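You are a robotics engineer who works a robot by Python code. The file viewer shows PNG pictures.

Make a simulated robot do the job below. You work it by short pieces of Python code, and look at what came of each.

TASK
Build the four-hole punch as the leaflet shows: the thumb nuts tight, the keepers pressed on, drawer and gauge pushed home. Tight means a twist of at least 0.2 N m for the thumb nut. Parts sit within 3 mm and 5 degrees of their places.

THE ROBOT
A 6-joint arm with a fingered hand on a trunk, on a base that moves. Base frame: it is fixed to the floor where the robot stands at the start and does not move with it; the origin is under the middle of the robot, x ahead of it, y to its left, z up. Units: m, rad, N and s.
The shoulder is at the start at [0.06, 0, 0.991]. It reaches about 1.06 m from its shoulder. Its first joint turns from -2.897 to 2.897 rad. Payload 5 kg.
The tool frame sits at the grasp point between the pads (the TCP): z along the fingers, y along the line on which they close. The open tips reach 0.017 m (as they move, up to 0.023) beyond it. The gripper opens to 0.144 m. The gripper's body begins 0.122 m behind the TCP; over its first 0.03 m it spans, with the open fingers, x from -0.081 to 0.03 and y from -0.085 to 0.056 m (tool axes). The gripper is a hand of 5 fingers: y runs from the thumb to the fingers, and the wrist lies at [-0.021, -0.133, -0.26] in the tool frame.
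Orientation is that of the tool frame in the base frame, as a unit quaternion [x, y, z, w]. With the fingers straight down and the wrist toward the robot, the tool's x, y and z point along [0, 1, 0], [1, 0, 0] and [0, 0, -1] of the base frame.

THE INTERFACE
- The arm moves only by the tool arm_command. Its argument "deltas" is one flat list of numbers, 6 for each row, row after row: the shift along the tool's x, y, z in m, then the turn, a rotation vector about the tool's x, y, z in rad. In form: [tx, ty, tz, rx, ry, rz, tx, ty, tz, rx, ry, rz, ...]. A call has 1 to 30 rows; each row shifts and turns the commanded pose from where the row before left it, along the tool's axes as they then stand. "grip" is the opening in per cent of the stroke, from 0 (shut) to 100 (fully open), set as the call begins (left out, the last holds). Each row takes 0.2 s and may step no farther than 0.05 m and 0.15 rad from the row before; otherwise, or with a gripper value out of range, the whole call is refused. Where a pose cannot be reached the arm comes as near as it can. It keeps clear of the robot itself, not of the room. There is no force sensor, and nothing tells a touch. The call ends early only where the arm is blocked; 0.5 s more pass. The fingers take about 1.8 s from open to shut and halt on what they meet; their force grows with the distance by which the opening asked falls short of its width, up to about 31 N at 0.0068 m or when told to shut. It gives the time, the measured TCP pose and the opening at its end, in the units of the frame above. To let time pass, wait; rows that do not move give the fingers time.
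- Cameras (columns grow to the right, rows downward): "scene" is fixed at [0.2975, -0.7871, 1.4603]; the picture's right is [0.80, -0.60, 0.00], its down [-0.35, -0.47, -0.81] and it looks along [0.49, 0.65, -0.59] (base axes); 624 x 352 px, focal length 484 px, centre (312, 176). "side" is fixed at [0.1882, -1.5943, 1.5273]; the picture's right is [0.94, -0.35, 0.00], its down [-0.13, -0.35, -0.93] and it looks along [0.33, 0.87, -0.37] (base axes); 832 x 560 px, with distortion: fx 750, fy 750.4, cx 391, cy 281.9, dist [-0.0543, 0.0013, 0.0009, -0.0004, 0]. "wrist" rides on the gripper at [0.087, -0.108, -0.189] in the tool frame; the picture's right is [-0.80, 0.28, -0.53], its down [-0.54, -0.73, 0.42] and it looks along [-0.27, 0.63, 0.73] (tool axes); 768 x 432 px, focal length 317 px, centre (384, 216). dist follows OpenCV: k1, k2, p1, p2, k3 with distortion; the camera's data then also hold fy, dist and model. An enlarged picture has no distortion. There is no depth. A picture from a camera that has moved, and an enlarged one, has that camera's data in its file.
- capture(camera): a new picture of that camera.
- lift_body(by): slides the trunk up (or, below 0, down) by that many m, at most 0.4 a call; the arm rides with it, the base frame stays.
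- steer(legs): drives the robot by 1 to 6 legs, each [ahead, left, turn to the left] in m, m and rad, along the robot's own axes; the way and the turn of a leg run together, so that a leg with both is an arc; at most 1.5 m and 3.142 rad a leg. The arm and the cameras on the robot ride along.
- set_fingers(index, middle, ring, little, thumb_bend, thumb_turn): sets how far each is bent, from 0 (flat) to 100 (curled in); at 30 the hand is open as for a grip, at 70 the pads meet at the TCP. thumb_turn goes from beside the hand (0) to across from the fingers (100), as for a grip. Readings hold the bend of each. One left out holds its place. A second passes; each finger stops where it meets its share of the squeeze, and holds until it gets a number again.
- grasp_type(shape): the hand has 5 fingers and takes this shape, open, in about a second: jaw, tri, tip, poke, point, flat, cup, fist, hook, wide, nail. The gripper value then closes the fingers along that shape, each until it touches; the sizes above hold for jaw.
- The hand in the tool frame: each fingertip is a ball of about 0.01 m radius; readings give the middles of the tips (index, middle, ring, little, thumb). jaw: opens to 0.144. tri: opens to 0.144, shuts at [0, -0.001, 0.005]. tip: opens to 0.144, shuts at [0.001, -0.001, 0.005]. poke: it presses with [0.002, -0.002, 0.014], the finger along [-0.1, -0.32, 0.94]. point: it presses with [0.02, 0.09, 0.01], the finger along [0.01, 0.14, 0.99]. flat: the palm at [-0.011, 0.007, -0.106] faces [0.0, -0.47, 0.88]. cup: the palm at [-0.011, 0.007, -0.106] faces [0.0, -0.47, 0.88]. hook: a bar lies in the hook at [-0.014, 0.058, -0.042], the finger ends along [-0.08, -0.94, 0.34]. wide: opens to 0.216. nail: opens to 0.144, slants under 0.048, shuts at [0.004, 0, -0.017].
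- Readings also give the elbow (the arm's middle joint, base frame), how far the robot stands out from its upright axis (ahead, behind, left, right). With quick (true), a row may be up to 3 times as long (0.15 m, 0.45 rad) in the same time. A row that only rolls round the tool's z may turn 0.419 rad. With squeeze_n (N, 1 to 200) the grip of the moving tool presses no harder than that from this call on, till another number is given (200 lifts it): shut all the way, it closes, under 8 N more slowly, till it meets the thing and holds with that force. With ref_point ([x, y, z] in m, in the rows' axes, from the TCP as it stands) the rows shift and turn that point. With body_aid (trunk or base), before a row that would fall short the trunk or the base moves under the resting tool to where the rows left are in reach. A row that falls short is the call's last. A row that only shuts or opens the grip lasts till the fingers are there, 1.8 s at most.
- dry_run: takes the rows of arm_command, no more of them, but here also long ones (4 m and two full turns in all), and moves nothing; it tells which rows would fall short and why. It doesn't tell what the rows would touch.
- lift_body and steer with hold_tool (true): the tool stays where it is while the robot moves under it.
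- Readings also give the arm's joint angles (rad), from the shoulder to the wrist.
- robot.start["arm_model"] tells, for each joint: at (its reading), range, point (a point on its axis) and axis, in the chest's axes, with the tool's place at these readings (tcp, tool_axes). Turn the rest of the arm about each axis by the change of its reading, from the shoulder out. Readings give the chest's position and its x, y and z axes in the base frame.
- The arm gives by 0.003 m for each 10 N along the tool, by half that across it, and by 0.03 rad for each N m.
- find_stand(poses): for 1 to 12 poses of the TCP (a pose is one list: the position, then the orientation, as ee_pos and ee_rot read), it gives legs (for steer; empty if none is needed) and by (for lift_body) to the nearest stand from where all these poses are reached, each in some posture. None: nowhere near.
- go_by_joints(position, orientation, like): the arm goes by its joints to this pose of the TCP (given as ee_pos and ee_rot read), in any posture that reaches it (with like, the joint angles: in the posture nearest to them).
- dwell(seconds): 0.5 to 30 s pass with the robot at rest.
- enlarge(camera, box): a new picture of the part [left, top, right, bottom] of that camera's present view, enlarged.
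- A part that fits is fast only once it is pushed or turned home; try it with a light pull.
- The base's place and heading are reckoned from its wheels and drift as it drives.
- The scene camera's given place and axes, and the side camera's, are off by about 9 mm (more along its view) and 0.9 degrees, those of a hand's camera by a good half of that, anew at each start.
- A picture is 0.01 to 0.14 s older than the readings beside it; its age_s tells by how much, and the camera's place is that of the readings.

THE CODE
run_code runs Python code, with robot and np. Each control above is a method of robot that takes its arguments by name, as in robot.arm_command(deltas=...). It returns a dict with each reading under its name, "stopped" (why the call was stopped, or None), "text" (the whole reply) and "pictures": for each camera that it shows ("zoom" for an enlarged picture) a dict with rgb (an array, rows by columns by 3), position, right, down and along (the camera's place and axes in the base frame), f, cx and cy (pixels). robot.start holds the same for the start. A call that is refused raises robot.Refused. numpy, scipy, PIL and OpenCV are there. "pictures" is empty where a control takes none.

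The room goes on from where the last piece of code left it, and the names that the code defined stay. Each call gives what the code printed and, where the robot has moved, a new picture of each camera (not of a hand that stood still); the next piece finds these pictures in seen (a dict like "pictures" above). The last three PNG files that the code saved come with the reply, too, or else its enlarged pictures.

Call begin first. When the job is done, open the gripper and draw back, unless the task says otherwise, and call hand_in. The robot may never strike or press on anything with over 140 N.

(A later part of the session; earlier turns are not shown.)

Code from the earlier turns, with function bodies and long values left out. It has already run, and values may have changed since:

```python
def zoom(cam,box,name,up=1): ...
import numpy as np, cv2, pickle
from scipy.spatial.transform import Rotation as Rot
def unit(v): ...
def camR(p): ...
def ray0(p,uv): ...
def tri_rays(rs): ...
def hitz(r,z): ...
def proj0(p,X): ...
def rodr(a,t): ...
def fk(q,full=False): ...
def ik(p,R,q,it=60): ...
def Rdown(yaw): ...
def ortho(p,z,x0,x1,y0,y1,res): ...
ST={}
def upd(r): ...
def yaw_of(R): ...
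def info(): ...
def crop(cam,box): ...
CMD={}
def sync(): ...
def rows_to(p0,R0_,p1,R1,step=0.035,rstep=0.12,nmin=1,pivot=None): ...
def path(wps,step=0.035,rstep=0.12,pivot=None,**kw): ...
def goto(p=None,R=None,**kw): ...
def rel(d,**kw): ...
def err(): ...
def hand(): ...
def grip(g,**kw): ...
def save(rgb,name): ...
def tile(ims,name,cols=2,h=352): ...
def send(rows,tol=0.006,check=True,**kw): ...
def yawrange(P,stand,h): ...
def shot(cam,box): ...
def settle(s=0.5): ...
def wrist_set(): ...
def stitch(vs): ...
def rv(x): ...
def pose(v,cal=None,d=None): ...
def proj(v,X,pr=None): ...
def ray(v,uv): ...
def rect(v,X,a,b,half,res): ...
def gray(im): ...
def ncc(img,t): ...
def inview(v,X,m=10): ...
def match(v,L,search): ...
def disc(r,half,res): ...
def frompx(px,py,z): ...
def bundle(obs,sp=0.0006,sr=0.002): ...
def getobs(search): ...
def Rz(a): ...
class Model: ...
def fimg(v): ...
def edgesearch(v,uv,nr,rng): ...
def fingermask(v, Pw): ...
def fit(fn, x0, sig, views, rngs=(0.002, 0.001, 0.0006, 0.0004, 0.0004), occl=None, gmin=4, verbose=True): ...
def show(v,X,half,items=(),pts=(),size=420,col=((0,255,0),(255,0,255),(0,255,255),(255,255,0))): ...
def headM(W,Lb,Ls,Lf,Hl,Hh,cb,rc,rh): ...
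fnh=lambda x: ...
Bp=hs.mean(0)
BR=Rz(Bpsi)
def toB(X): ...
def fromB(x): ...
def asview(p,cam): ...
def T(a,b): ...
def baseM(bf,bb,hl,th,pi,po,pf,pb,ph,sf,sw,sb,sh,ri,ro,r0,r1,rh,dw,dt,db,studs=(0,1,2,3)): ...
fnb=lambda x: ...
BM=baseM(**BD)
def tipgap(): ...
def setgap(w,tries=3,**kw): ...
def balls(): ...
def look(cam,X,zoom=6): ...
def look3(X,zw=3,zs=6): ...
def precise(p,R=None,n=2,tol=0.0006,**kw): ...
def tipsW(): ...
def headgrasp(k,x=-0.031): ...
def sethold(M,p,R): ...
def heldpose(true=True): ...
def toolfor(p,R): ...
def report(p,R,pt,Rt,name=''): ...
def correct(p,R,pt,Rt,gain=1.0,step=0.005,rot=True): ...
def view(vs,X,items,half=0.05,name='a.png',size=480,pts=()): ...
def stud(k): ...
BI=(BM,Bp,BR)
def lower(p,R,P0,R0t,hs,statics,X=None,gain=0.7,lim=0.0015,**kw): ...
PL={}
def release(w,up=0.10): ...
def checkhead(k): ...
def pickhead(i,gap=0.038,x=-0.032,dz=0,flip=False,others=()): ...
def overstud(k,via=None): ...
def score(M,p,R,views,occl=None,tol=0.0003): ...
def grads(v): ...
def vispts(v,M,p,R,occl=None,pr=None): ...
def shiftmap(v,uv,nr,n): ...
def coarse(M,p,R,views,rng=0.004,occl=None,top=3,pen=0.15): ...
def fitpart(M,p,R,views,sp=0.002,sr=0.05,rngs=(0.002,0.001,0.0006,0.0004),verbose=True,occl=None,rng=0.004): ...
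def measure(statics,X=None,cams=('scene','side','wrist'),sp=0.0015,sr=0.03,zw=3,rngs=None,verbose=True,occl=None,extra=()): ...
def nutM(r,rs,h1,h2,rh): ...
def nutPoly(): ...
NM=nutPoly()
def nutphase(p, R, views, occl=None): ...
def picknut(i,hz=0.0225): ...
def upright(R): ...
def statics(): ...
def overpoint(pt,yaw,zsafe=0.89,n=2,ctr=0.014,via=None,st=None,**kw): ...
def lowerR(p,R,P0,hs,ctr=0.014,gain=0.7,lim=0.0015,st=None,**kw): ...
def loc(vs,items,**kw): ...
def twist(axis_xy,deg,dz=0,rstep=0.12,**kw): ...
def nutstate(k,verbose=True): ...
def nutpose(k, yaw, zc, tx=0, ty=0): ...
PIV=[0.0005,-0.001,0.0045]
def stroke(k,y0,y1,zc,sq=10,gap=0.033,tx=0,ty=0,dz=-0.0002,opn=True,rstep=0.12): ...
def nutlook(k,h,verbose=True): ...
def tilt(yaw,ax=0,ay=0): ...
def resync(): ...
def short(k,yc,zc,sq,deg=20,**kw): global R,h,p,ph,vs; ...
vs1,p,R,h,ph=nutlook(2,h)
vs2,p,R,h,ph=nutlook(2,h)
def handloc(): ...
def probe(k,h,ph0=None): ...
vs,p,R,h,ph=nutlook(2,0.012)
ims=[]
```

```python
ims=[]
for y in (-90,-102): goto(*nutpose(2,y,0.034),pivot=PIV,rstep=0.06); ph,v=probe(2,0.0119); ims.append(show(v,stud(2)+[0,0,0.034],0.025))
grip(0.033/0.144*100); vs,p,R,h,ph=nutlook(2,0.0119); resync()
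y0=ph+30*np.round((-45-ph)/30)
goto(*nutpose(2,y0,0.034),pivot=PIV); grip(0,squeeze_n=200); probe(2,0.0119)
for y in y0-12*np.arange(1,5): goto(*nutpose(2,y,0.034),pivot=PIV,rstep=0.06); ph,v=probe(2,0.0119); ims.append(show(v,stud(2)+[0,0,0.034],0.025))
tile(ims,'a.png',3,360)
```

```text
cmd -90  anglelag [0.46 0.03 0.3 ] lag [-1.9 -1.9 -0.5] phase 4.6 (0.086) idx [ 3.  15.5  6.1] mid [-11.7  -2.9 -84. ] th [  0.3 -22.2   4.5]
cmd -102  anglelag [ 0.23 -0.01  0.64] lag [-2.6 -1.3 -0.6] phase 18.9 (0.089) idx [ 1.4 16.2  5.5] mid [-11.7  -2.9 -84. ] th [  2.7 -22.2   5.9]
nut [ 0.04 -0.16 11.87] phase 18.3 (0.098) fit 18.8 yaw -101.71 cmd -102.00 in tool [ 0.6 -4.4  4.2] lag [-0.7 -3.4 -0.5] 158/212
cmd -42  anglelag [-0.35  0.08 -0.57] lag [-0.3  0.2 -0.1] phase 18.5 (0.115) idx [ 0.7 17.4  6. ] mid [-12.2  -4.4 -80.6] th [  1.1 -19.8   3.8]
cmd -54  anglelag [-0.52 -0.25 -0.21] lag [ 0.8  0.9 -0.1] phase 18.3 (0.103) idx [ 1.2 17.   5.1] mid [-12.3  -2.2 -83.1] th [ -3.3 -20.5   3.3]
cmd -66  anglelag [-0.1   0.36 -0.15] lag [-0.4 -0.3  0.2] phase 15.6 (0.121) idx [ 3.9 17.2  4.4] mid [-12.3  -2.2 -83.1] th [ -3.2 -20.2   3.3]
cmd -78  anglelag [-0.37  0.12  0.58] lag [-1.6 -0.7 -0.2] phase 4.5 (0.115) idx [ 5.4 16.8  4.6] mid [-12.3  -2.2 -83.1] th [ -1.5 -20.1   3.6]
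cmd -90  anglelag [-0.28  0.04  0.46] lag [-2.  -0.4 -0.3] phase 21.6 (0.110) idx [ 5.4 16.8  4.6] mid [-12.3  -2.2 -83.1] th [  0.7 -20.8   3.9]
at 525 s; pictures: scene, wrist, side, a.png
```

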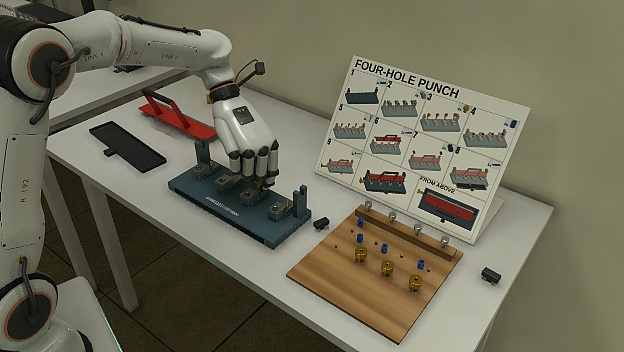

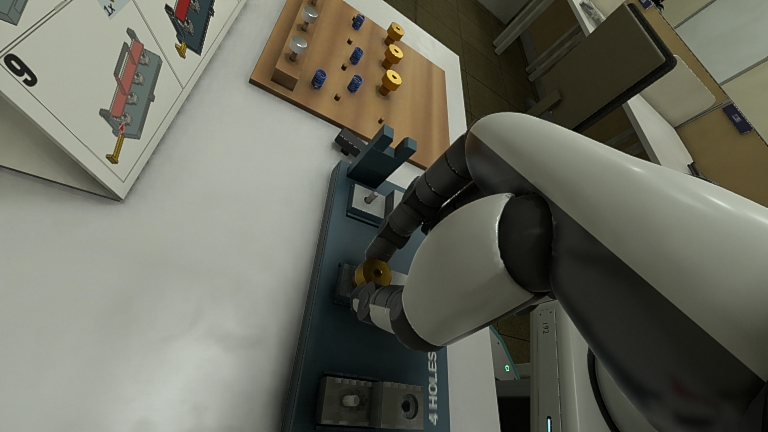

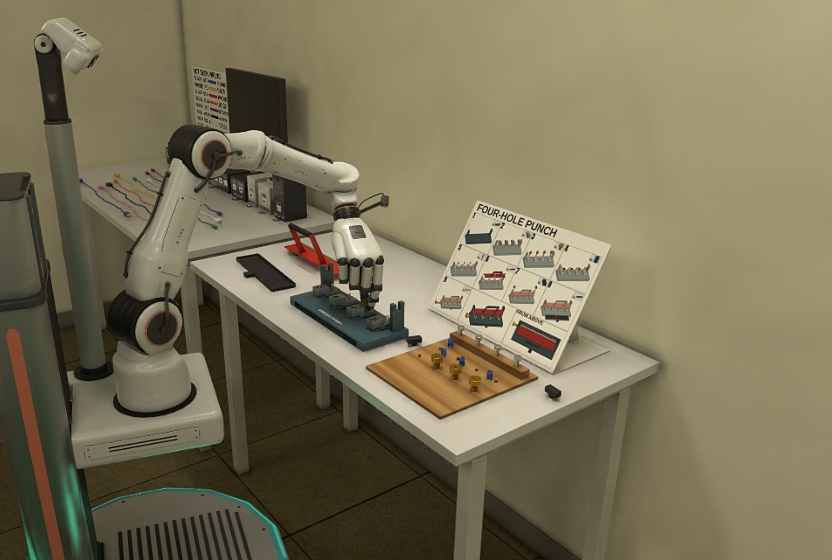

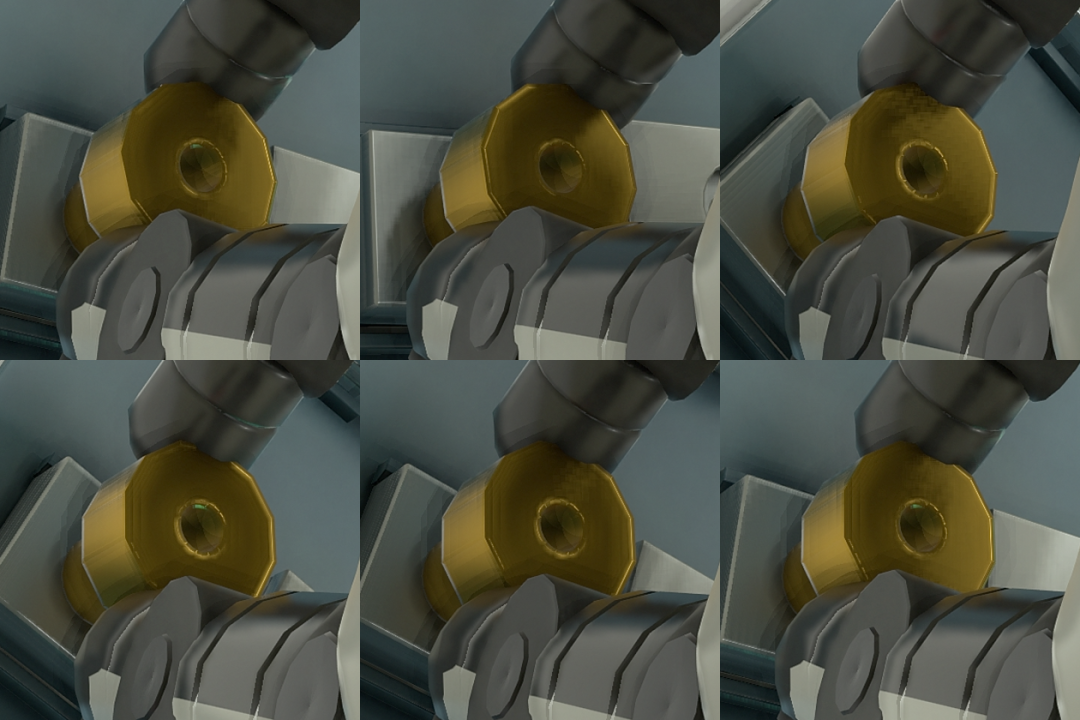

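```python
grip(0.033/0.144*100); vs,p,R,h,ph=nutlook(2,0.0119); resync()
y0=ph+30*np.round((45-ph)/30)
rel([0,0,0.015]); goto(*nutpose(2,y0,0.050,8),pivot=PIV); goto(*nutpose(2,y0,0.039,8),pivot=PIV); vs,p,R,h,ph=nutlook(2,h); resync()
goto(*nutpose(2,y0,0.0385,8),pivot=PIV); grip(0,squeeze_n=200); probe(2,0.0119); ims=[]
for y in y0-12*np.arange(1,6): goto(*nutpose(2,y,0.0385,8),pivot=PIV,rstep=0.06); ph,v=probe(2,0.0119); ims.append(show(v,stud(2)+[0,0,0.034],0.025))
ims.append(show(look('side',stud(2)+[0,0,0.034]),stud(2)+[0,0,0.034],0.035))
grip(0.033/0.144*100); vs,p,R,h,ph=nutlook(2,0.0119); resync()
tile(ims,'a.png',3,360)
```

```text
nut [ 0.16  0.   11.76] phase 22.5 (0.082) fit 22.5 yaw -89.86 cmd -89.73 in tool [ 1.8 -2.2  4.4] lag [-1.1 -1.1 -0.4] 228/314
nut [-0.14 -0.13 11.84] phase 23.6 (0.111) fit 23.3 yaw 52.34 cmd 52.53 in tool [ 0.6 -0.5 10.8] lag [0.2 0.  1.1] 175/237
cmd 53  anglelag [-0.4  -0.01  0.05] lag [ 0.8 -0.2  0.3] phase 23.7 (0.117) idx [ 5.  18.   4.5] mid [-11.8  -5.7 -81.3] th [  1.5 -19.3   4.2]
cmd 41  anglelag [-0.28  0.34  0.73] lag [-1.5  1.9  2. ] phase 21.2 (0.077) idx [ 1.2 17.3  5.1] mid [-12.6  -2.8 -83.9] th [ -4.  -20.1   3.8]
cmd 29  anglelag [-0.63  0.1   0.84] lag [-0.6  1.2  2.6] phase 14.8 (0.093) idx [ 2.8 17.4  4.2] mid [-12.6  -2.8 -83.9] th [ -2.3 -20.6   4. ]
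SHORT [3.5399 6.6564 0.3038] [ 0.0512 -0.1247  0.261 ] t: 540.2
ee_pos: [0.7328, -0.0199, 0.8171]
ee_rot: [0.595, 0.801, -0.055, -0.041]
gripper_width: 0.0124
shape: tip
bend: [70.0, 100.0, 100.0, 100.0, 73.0, 98.0]
fingertips: [[0.002, 0.0115, 0.0034], [-0.0126, -0.0028, -0.0839], [-0.0355, -0.0065, -0.093], [-0.0514, -0.0081, -0.1008], [0.0153, 0.0087
Traceback (most recent call last):
  File "code51", line 6, in <module>
    for y in y0-12*np.arange(1,6): goto(*nutpose(2,y,0.0385,8),pivot=PIV,rstep=0.06); ph,v=probe(2,0.0119); ims.append(show(v,stud(2)+[0,0,0.034],0.025))
                                   ~~~~^^^^^^^^^^^^^^^^^^^^^^^^^^^^^^^^^^^^^^^^^^^^^
RuntimeError: stopped
at 540 s; pictures: scene, wrist, side, 1215_zoom.png, 1216_zoom.png, 1217_zoom.png
```

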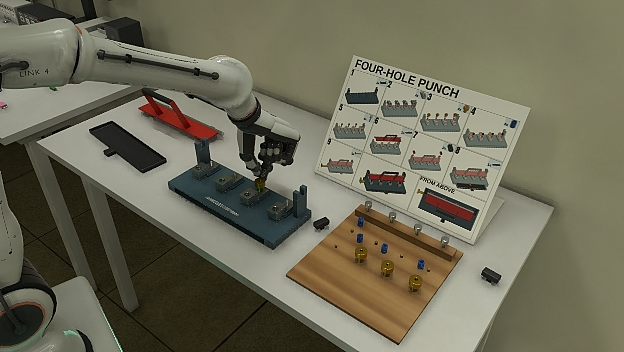

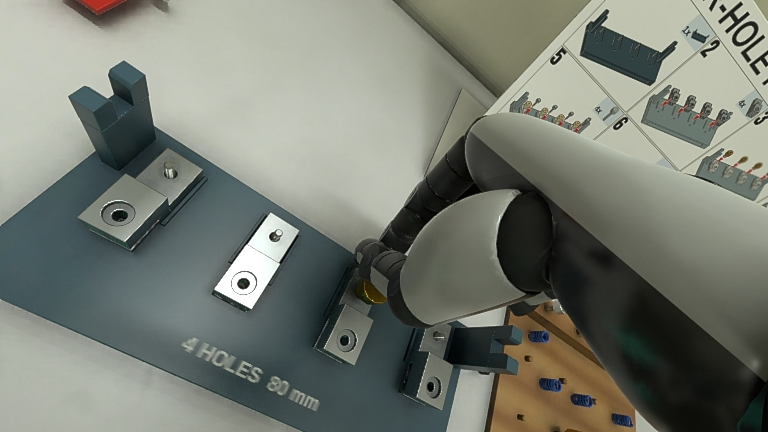

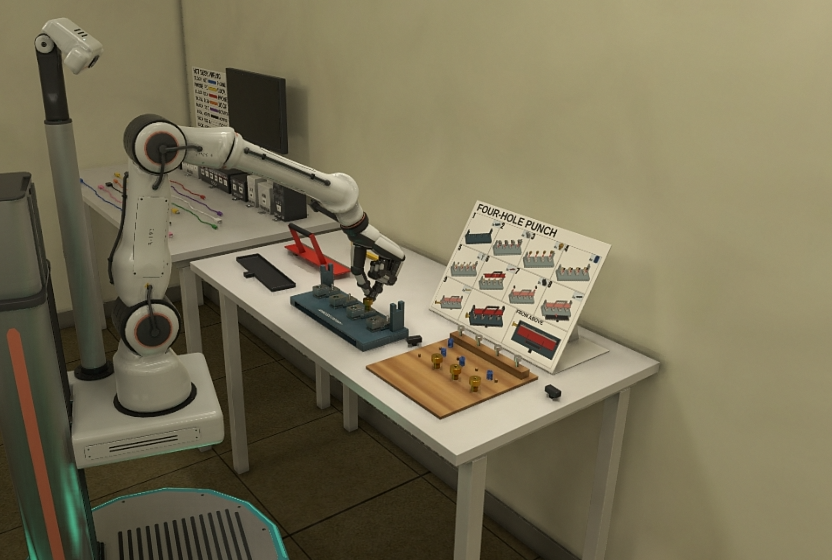

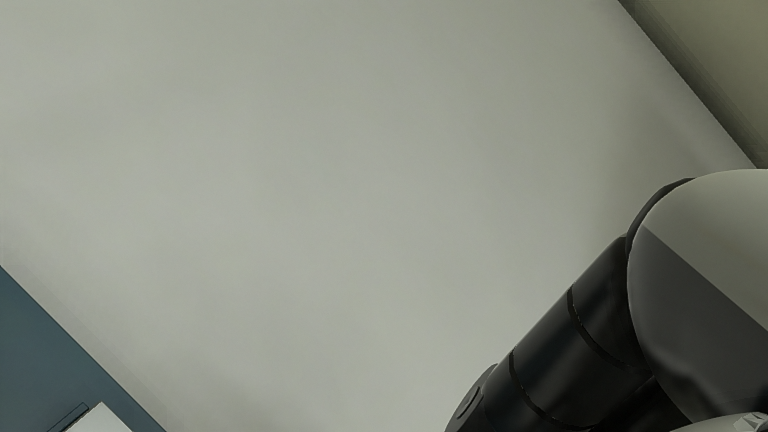

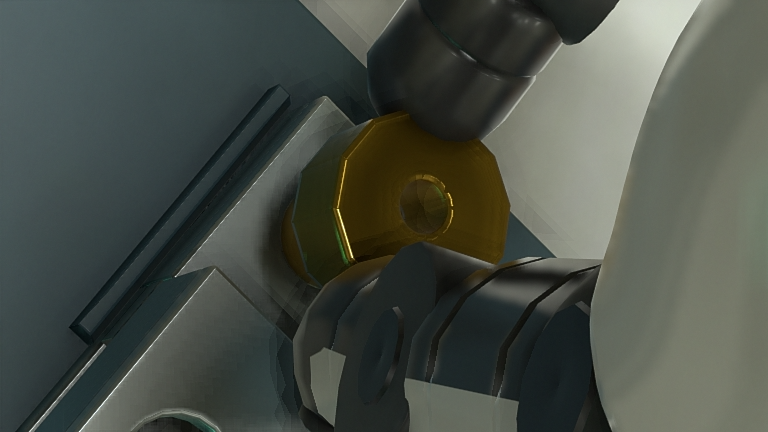

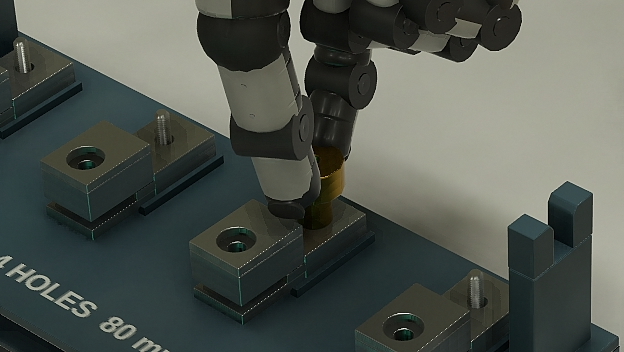

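```python
grip(0.02/0.144*100); rel([0,0,0.008],step=0.004); grip(0.036/0.144*100); rel([0,0,0.02]); settle(); hand()
vs,p,R,h,ph=nutlook(2,0.0119); resync()
def checkbase():
    vs=[look('scene',fromB((0.01,y,0.01)),4) for y in (-0.1,0.1)]+[look('side',fromB((0,0,0.01)),6)]
    fn=lambda x:(BM,Bp+np.r_[x[:2],0],Rz(x[2])@BR)
    x=fit(fn,np.zeros(3),[0.003,0.003,0.02],vs,rngs=(0.003,0.0015,0.0008,0.0005),occl=list(PL.values())); print('base moved',x[:2]*1000,np.degrees(x[2])); return x
checkbase()
view(vs,p+[0,0,0.014],[(NM,p,R),PL['head2']],half=0.05)
```

```text
SHORT [-4.8 -6.2  0. ] [-0.67    0.0703 -0.0258] t: 543.6
ee_pos: [0.728, -0.0261, 0.8171]
ee_rot: [0.595, 0.8, -0.06, -0.038]
gripper_width: 0.0205
shape: tip
bend: [64.0, 95.0, 97.0, 98.0, 64.0, 100.0]
fingertips: [[0.0011, 0.0188, 0.0059], [-0.0128, -0.0047, -0.0709], [-0.035, -0.0101, -0.0831], [-0.0511, -0.0107, -0.0911], [0.0003, -0.0227, 0.
Traceback (most recent call last):
  File "code52", line 2, in <module>
    grip(0.02/0.144*100); rel([0,0,0.008],step=0.004); grip(0.036/0.144*100); rel([0,0,0.02]); settle(); hand()
    ~~~~^^^^^^^^^^^^^^^^
RuntimeError: stopped
at 544 s; pictures: scene, wrist, side
```

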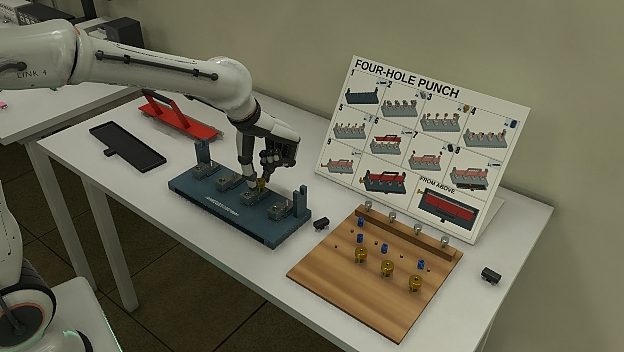

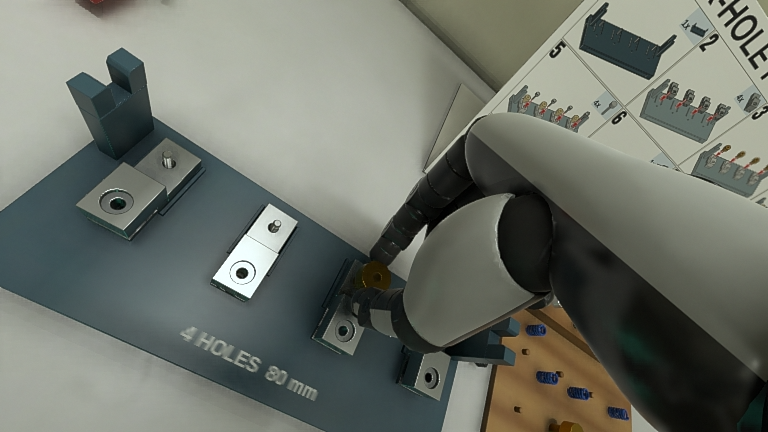

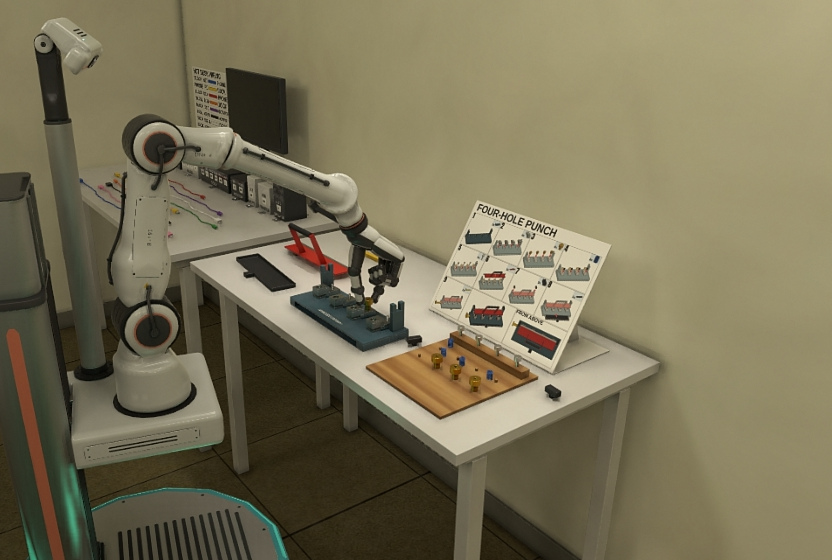

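```python
grip(0.036/0.144*100); rel([0,0,0.02],step=0.006); settle(); hand()
vs,p,R,h,ph=nutlook(2,0.0119); resync()
def checkbase():
    vs=[look('scene',fromB((0.01,y,0.01)),4) for y in (-0.1,0.1)]+[look('side',fromB((0,0,0.01)),6)]
    fn=lambda x:(BM,Bp+np.r_[x[:2],0],Rz(x[2])@BR)
    x=fit(fn,np.zeros(3),[0.003,0.003,0.02],vs,rngs=(0.003,0.0015,0.0008,0.0005),occl=list(PL.values())); print('base moved',x[:2]*1000,np.degrees(x[2])); return x
checkbase()
view(vs,p+[0,0,0.014],[(NM,p,R),PL['head2']],half=0.05)
```

```text
w 0.0356 bend [59.0, 93.0, 95.0, 96.0, 60.0, 100.0] idx [-0.0001, 0.0283, 0.0067] mid [-0.0124, -0.0052, -0.0672] th [0.0003, -0.0294, 0.0034]
nut [-0.23 -0.24 11.82] phase 11.4 (0.083) fit 11.2 yaw 16.58 cmd 16.68 in tool [-1.   3.1 28.8] lag [-0.1  0.7 -0.4] 342/411
 fit [('scene', '661/945', 0.13), ('scene', '529/766', 0.11), ('side', '791/1263', 0.15)]
base moved [-0.0597 -0.2244] -0.0027087855572938426
at 547 s; pictures: scene, wrist, side, a.png
```

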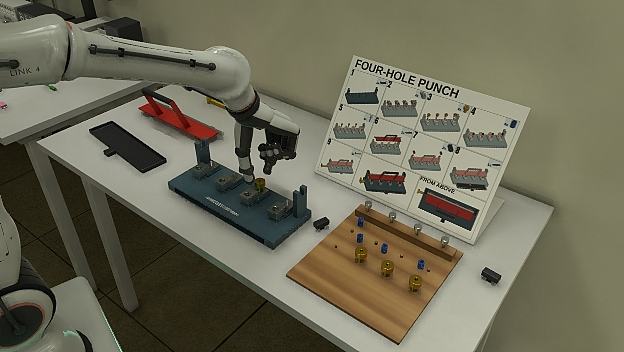

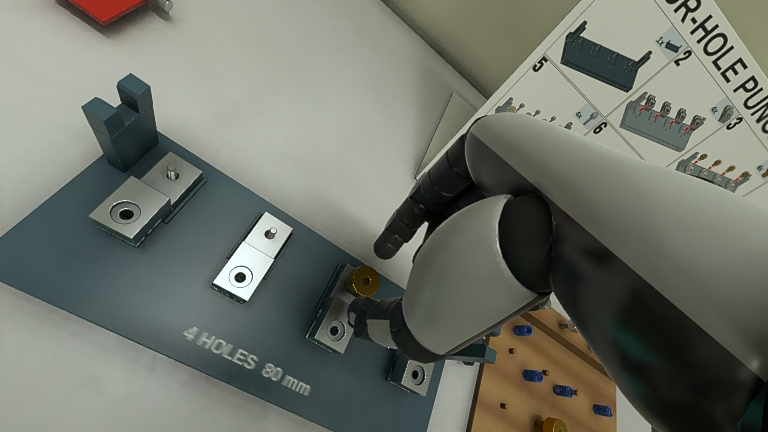

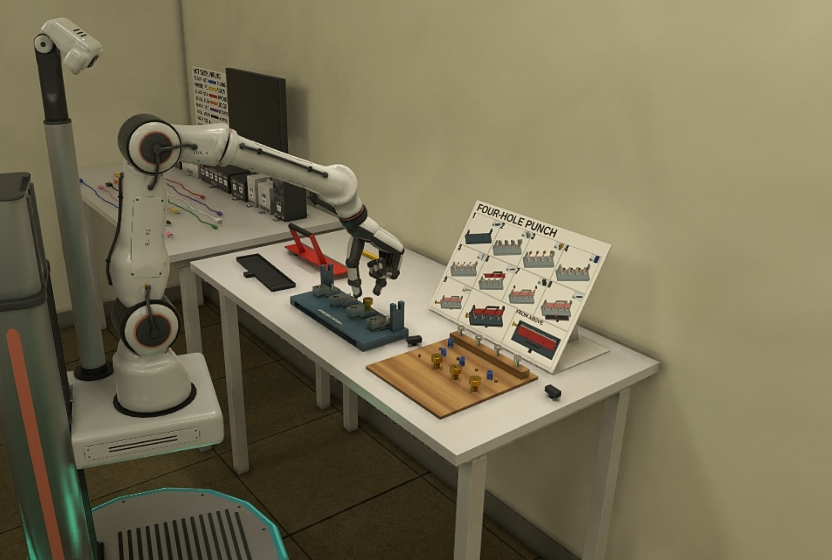

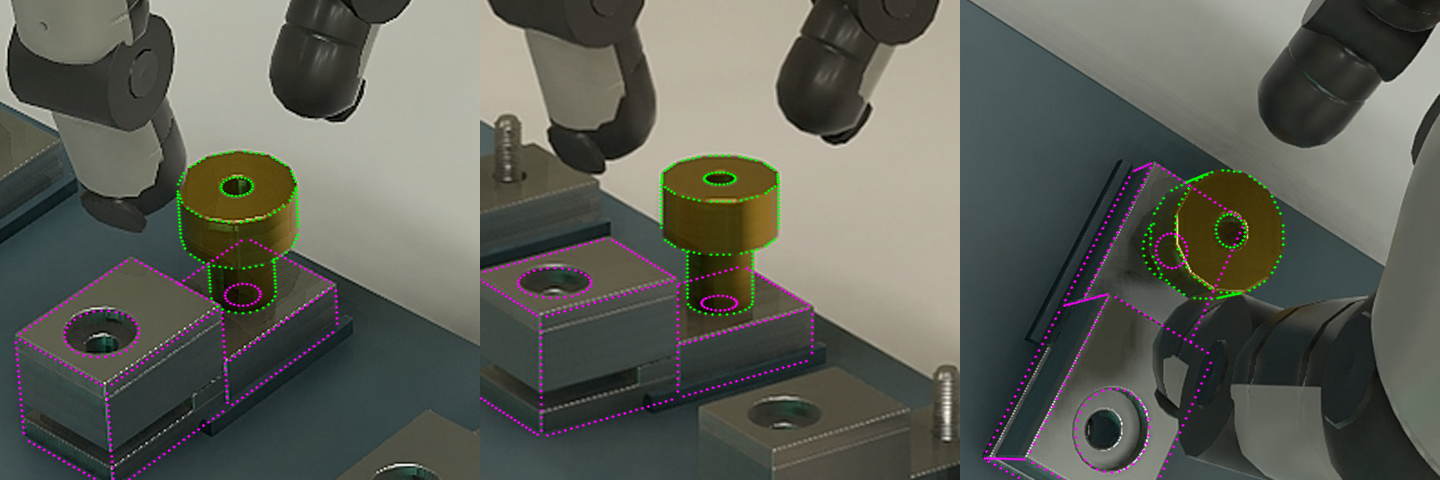

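```python
def yawlag(k,h=0.0119,phase=True):
    ex=handloc()[:3]; P=stud(k)+[0,0,h]; loc(ex,statics(),occl=[(NM,P,np.eye(3))],verbose=False,sr=0.003)
    ph=None
    if phase:
        v=look('wrist',P+[0,0,0.02],6); v['d']=ex[0]['d']; v2=look('scene',P+[0,0,0.02],6); ph,q=nutphase(P,np.eye(3),[v,v2],statics())
    return np.degrees(Rot.from_matrix(ST['tR']@CMD['R'].T).as_rotvec())[2],ph,(ST['tp']-CMD['p'])*1000
def torque(k,y0,steps,zc,tx=0,ty=0,sq=200,stop=None,off=(0,0,0)):
    off=np.array(off)
    def go(y): 
        p_,R_=nutpose(k,y,zc,tx,ty); goto(p_+off,R_,pivot=PIV,rstep=0.06)
    go(y0); free=[]
    for s in steps: go(y0-s); free.append(yawlag(k,phase=False))
    fl=np.array([f[2] for f in free]).mean(0); off=off-fl/1000; fa=np.mean([f[0] for f in free])
    print('free',np.round([f[0] for f in free],2),fl.round(1))
    go(y0); grip(0,squeeze_n=sq); a,ph0,l=yawlag(k); tot=0; best=0
    for s in steps:
        go(y0-s); a,ph,l=yawlag(k); d=(ph0-ph+5)%30-5; tot+=d; ph0=ph; f=np.array(ST['r']['fingertips'])*1000
        T_=np.radians(a-fa)/0.03; best=max(best,T_)
        print(' hand %d nut %.1f torque %.2f'%(s,tot,T_),'lag',(l-fl).round(1),f[0],f[4])
        if stop and T_>stop: break
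    grip(0.033/0.144*100); return best,tot
y0=ph+30*np.round((-45-ph)/30)
goto(*nutpose(2,y0,0.055),pivot=PIV); goto(*nutpose(2,y0,0.034),pivot=PIV,step=0.008); vs,p,R,h,ph=nutlook(2,0.0119); resync()
print(torque(2,y0,[18,28,38,48],0.034))
vs,p,R,h,ph=nutlook(2,0.0119); resync()
view(vs,p+[0,0,0.014],[(NM,p,R)],half=0.035,size=300)
```

```text
nut [ 0.01 -0.03 11.65] phase 11.6 (0.091) fit 11.8 yaw -48.85 cmd -48.56 in tool [ 0.9 -3.   4.5] lag [ 1.  -1.8 -0.4] 316/419
free [0.01 0.34 0.61 0.46] [ 0.1  0.4 -0.2]
 hand 18 nut 0.4 torque 0.25 lag [ 1.1 -0.7  0.2] [ 2.9 17.6  6.2] [ -4.6 -21.1   3.9]
 hand 28 nut 0.4 torque 0.03 lag [-5.1 -1.9 -0.1] [ 2.6 15.9  5.1] [ -1.2 -20.2   3.8]
 hand 38 nut -0.1 torque 0.30 lag [-5.1 -1.6 -0.6] [ 2.6 15.9  5.1] [ -2.  -19.4   2.8]
 hand 48 nut 0.6 torque 0.22 lag [-3.6 -0.8 -0.7] [ 2.  16.9  5.9] [  3.6 -21.8   4.7]
(np.float64(0.2956624015000448), np.float64(0.5717471361161977))
nut [ 0.17 -0.07 11.81] phase 10.1 (0.082) fit 10.7 yaw -96.38 cmd -96.56 in tool [ 1.4 -2.6  4.2] lag [-0.8 -1.1 -0.7] 211/256
at 572 s; pictures: scene, wrist, side, a.png
```

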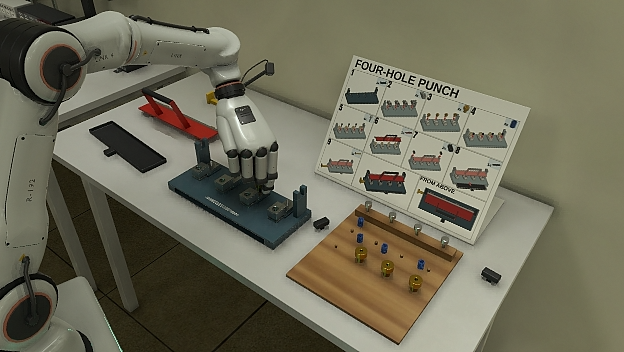

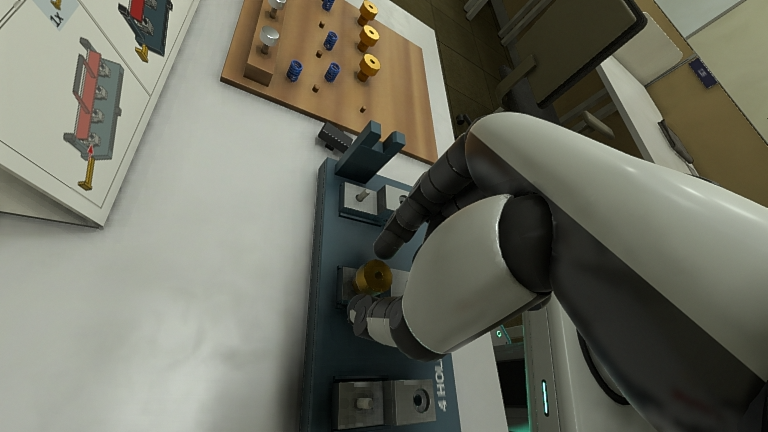

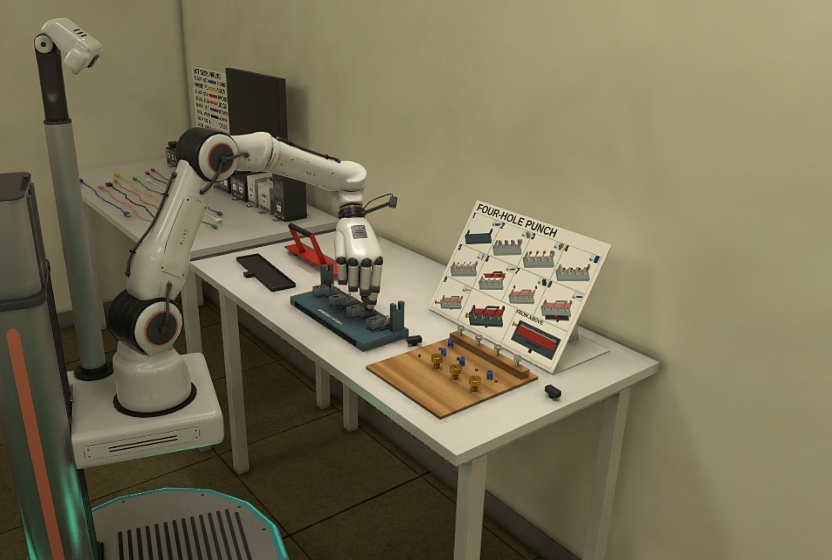

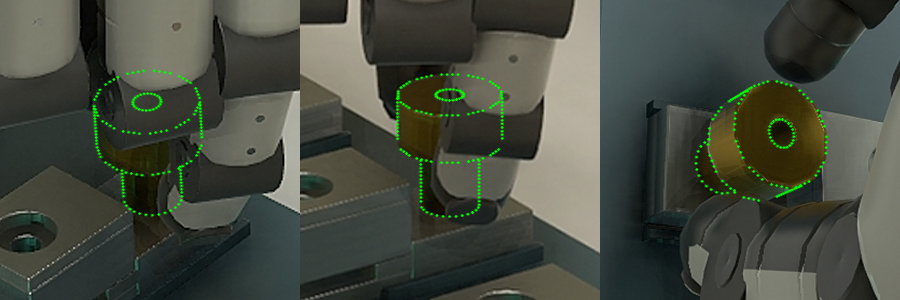

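```python
def springtest(k,y0,deg,zc,tx=0,ty=0,sq=200,h=0.0119,off=(0,0,0)):
    def go(y): 
        p_,R_=nutpose(k,y,zc,tx,ty); goto(p_+np.array(off),R_,pivot=PIV,rstep=0.06)
    go(y0+4); go(y0); a0,ph0,l0=yawlag(k,h); resync(); go(y0)
    if sq: grip(0,squeeze_n=sq)
    go(y0-deg); a1,ph1,l1=yawlag(k,h); f=np.array(ST['r']['fingertips'])*1000
    grip(0.033/0.144*100); a2,ph2,l2=yawlag(k,h)
    print('sq %d twist %d: nut %.1f->%.1f->%.1f lag %.2f released %.2f => %.2f Nm'%(sq,deg,ph0,ph1,ph2,a1,a2,np.radians(a1-a2)/0.03),(l1-l2).round(1),f[0],f[4])
    return ph2,np.radians(a1-a2)/0.03,(ph0-ph2+5)%30-5
for sq,deg in [(0,20),(200,20),(0,20),(200,20),(200,26),(10,20)]:
    y0=ph+30*np.round((-55-ph)/30); ph,_,_=springtest(2,y0,deg,0.034,sq=sq)
save(np.zeros((8,8,3)),'a.png')
```

```text
sq 0 twist 20: nut 10.7->10.5->10.6 lag 0.14 released 0.17 => -0.01 Nm [0.1 0.1 0.2] [ 0.  26.4  5.7] [  0.7 -28.8   3.9]
sq 200 twist 20: nut 10.3->9.5->9.7 lag 0.73 released 0.18 => 0.32 Nm [0.7 0.4 0.5] [ 5.1 17.   6.4] [ -4.4 -20.4   3.3]
sq 0 twist 20: nut 9.5->9.7->9.5 lag 0.10 released 0.12 => -0.01 Nm [ 0.  0. -0.] [ 1.4 26.7  7.3] [ -0.7 -27.4   3.9]
sq 200 twist 20: nut 9.2->8.8->9.3 lag 1.01 released 0.05 => 0.56 Nm [ 2.2  0.3 -1.5] [ 2.8 18.   6.6] [ -4.8 -20.1   3. ]
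SHORT [ 6.188  -3.7748 -0.6792] [-0.4021 -0.5085  0.227 ] t: 612.7
ee_pos: [0.7335, -0.0314, 0.8118]
ee_rot: [0.993, 0.118, 0.004, 0.004]
gripper_width: 0.0113
shape: tip
bend: [71.0, 100.0, 100.0, 100.0, 72.0, 98.0]
fingertips: [[0.0036, 0.0076, 0.0031], [-0.0118, -0.0033, -0.0842], [-0.0362, -0.0055, -0.093], [-0.0525, -0.0078, -0.0998], [0.0143, 0.0051,
Traceback (most recent call last):
  File "code55", line 12, in <module>
    y0=ph+30*np.round((-55-ph)/30); ph,_,_=springtest(2,y0,deg,0.034,sq=sq)
                                           ~~~~~~~~~~^^^^^^^^^^^^^^^^^^^^^^
  File "code55", line 7, in springtest
    go(y0-deg); a1,ph1,l1=yawlag(k,h); f=np.array(ST['r']['fingertips'])*1000
    ~~^^^^^^^^
  File "code55", line 4, in go
    p_,R_=nutpose(k,y,zc,tx,ty); goto(p_+np.array(off),R_,pivot=PIV,rstep=0.06)
                                 ~~~~^^^^^^^^^^^^^^^^^^^^^^^^^^^^^^^^^^^^^^^^^^
RuntimeError: stopped
at 613 s; pictures: scene, wrist, side, 1454_zoom.png, 1455_zoom.png, 1456_zoom.png
```

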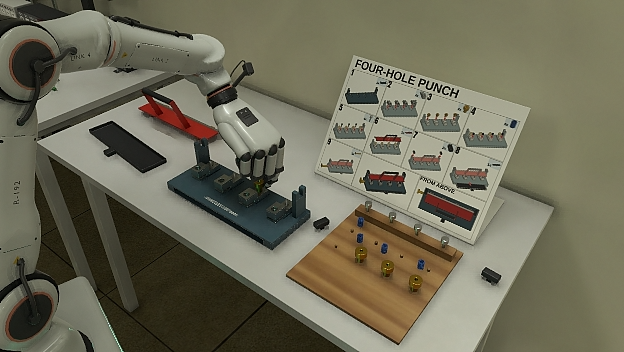

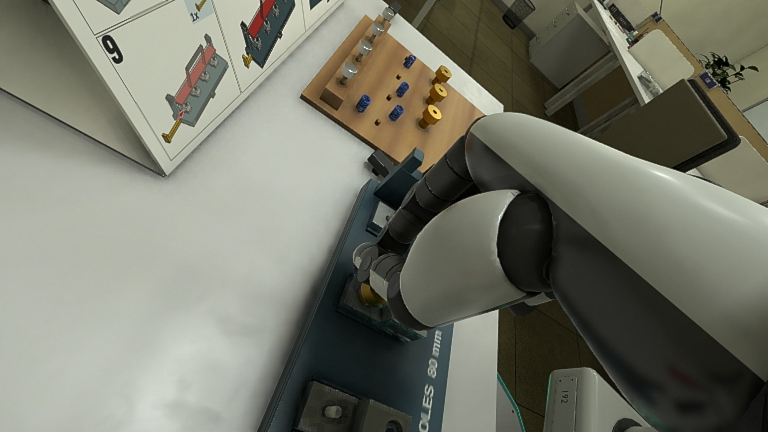

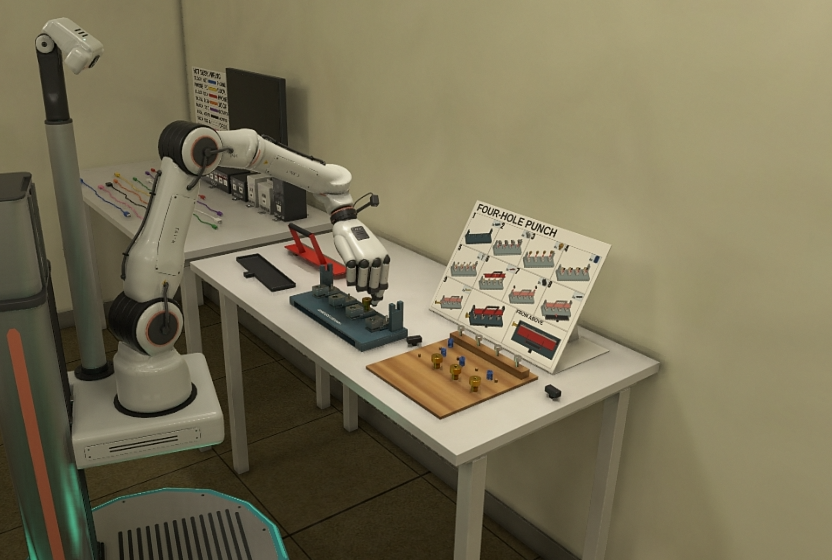

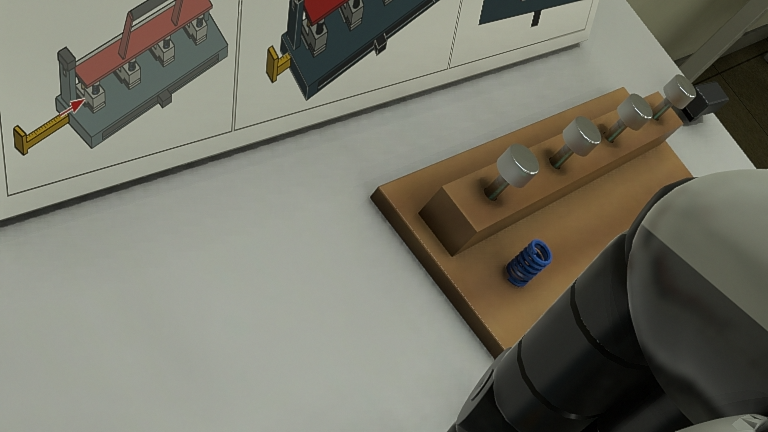

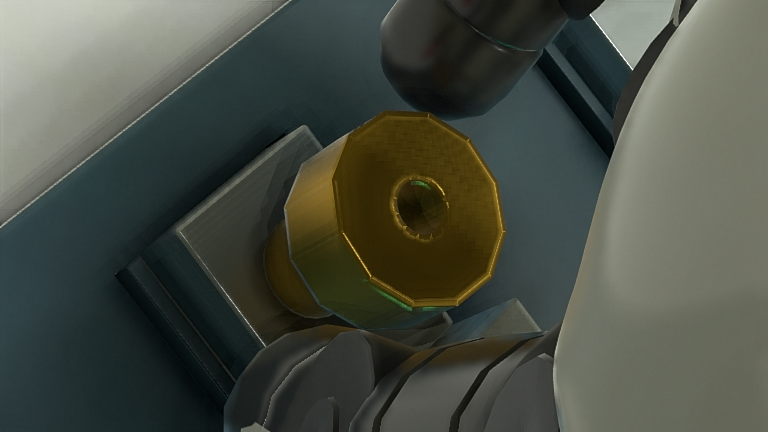

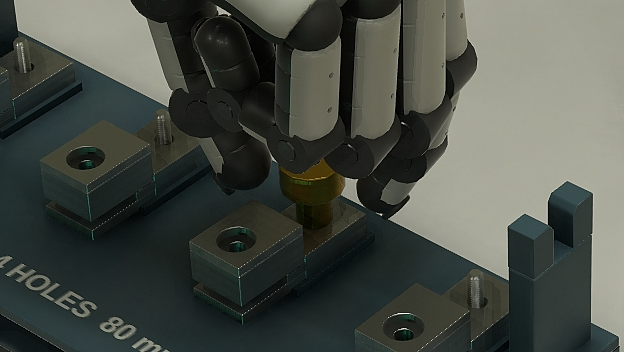

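```python
grip(0.036/0.144*100,tol=0.02); settle(); sync(); rel([0,0,0.025],step=0.006); vs,p,R,h,ph=nutlook(2,0.0119); resync()
PL['nut2']=(NM,p,R); NUTPH={2:ph}
def recal():
    settle(); sync()
vs,p,R=picknut(1)
view(vs,p+[0,0,0.016],[(NM,p,R)],half=0.035,size=300)
```

```text
nut [-0.96  1.69 10.97] phase 9.7 (0.082) fit 9.6 yaw -76.67 cmd -76.56 in tool [-0.7 -3.5 27.9] lag [-0.9  0.1 -2.9] 273/343
 loc d [-0.08 -1.63  1.2 ] [-0.02 -0.02  0.  ] 150/175
corr [  0.2518  -0.6349 -17.6819]
 loc d [ 0.09 -0.81  0.22] [-0.02 -0.01  0.  ] 154/185
at [-0.0814  0.7195  0.632 ]
w 0.0192 bend [65.0, 100.0, 100.0, 100.0, 65.0, 100.0] idx [0.0007, 0.0193, 0.0054] mid [-0.0117, -0.0056, -0.0805] th [-0.0005, -0.0197, 0.0042]
 fit 234/338
held [ 0.0012 -0.0018  0.0271] [ 0.0359 -0.0064  0.9993]
w 0.0201 bend [64.0, 100.0, 100.0, 100.0, 65.0, 100.0] idx [0.0008, 0.0184, 0.0063] mid [-0.011, -0.0033, -0.0839] th [0.0009, -0.0201, 0.0039]
at 630 s; pictures: scene, wrist, side, a.png
```

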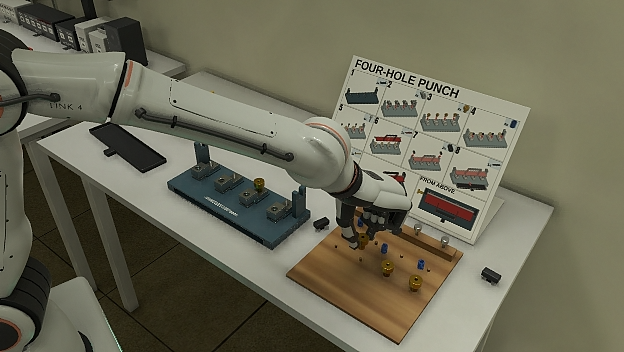

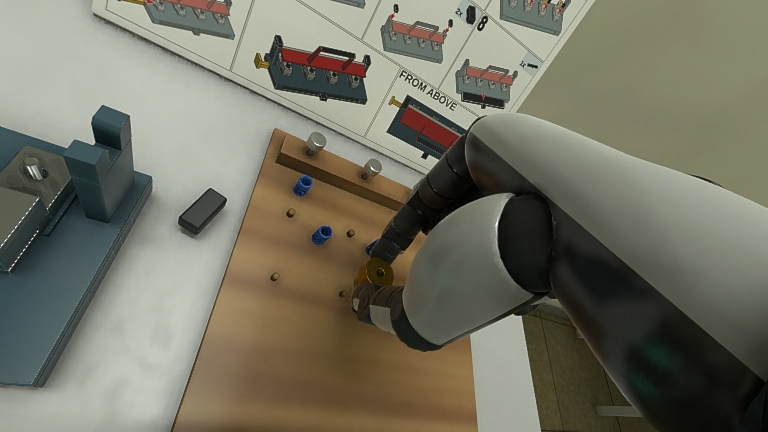

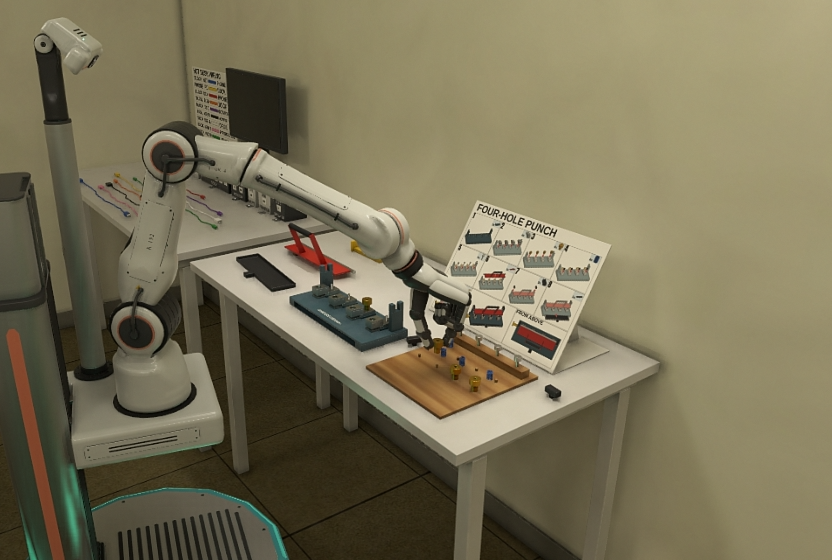

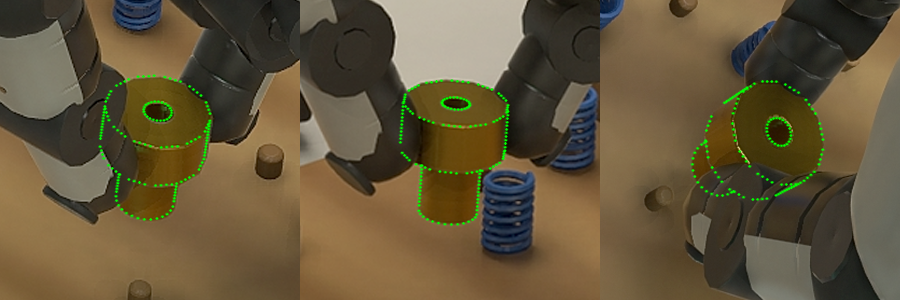

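```python
goto(np.r_[CMD['p'][:2],0.90]); goto((0.72,-0.42,0.95),-30); settle()
x=checkbase()
vs=[look('scene',fromB((0.01,y,0.01)),4) for y in (-0.1,0.1)]+[look('side',fromB((0,0,0.01)),6)]
tile([show(vs[1],fromB((0.02,0.13,0.02)),0.07,[BI],size=480),show(vs[2],fromB((0.02,-0.13,0.02)),0.07,[BI],size=480),show(vs[2],fromB((0.02,0.13,0.02)),0.07,[BI],size=480)],'a.png',3,480)
```

```text
fit [('scene', '707/892', 0.11), ('scene', '552/718', 0.1), ('side', '809/1203', 0.15)]
base moved [-1.8165  0.5975] -0.21824368241659906
at 633 s; pictures: scene, wrist, side, a.png
```

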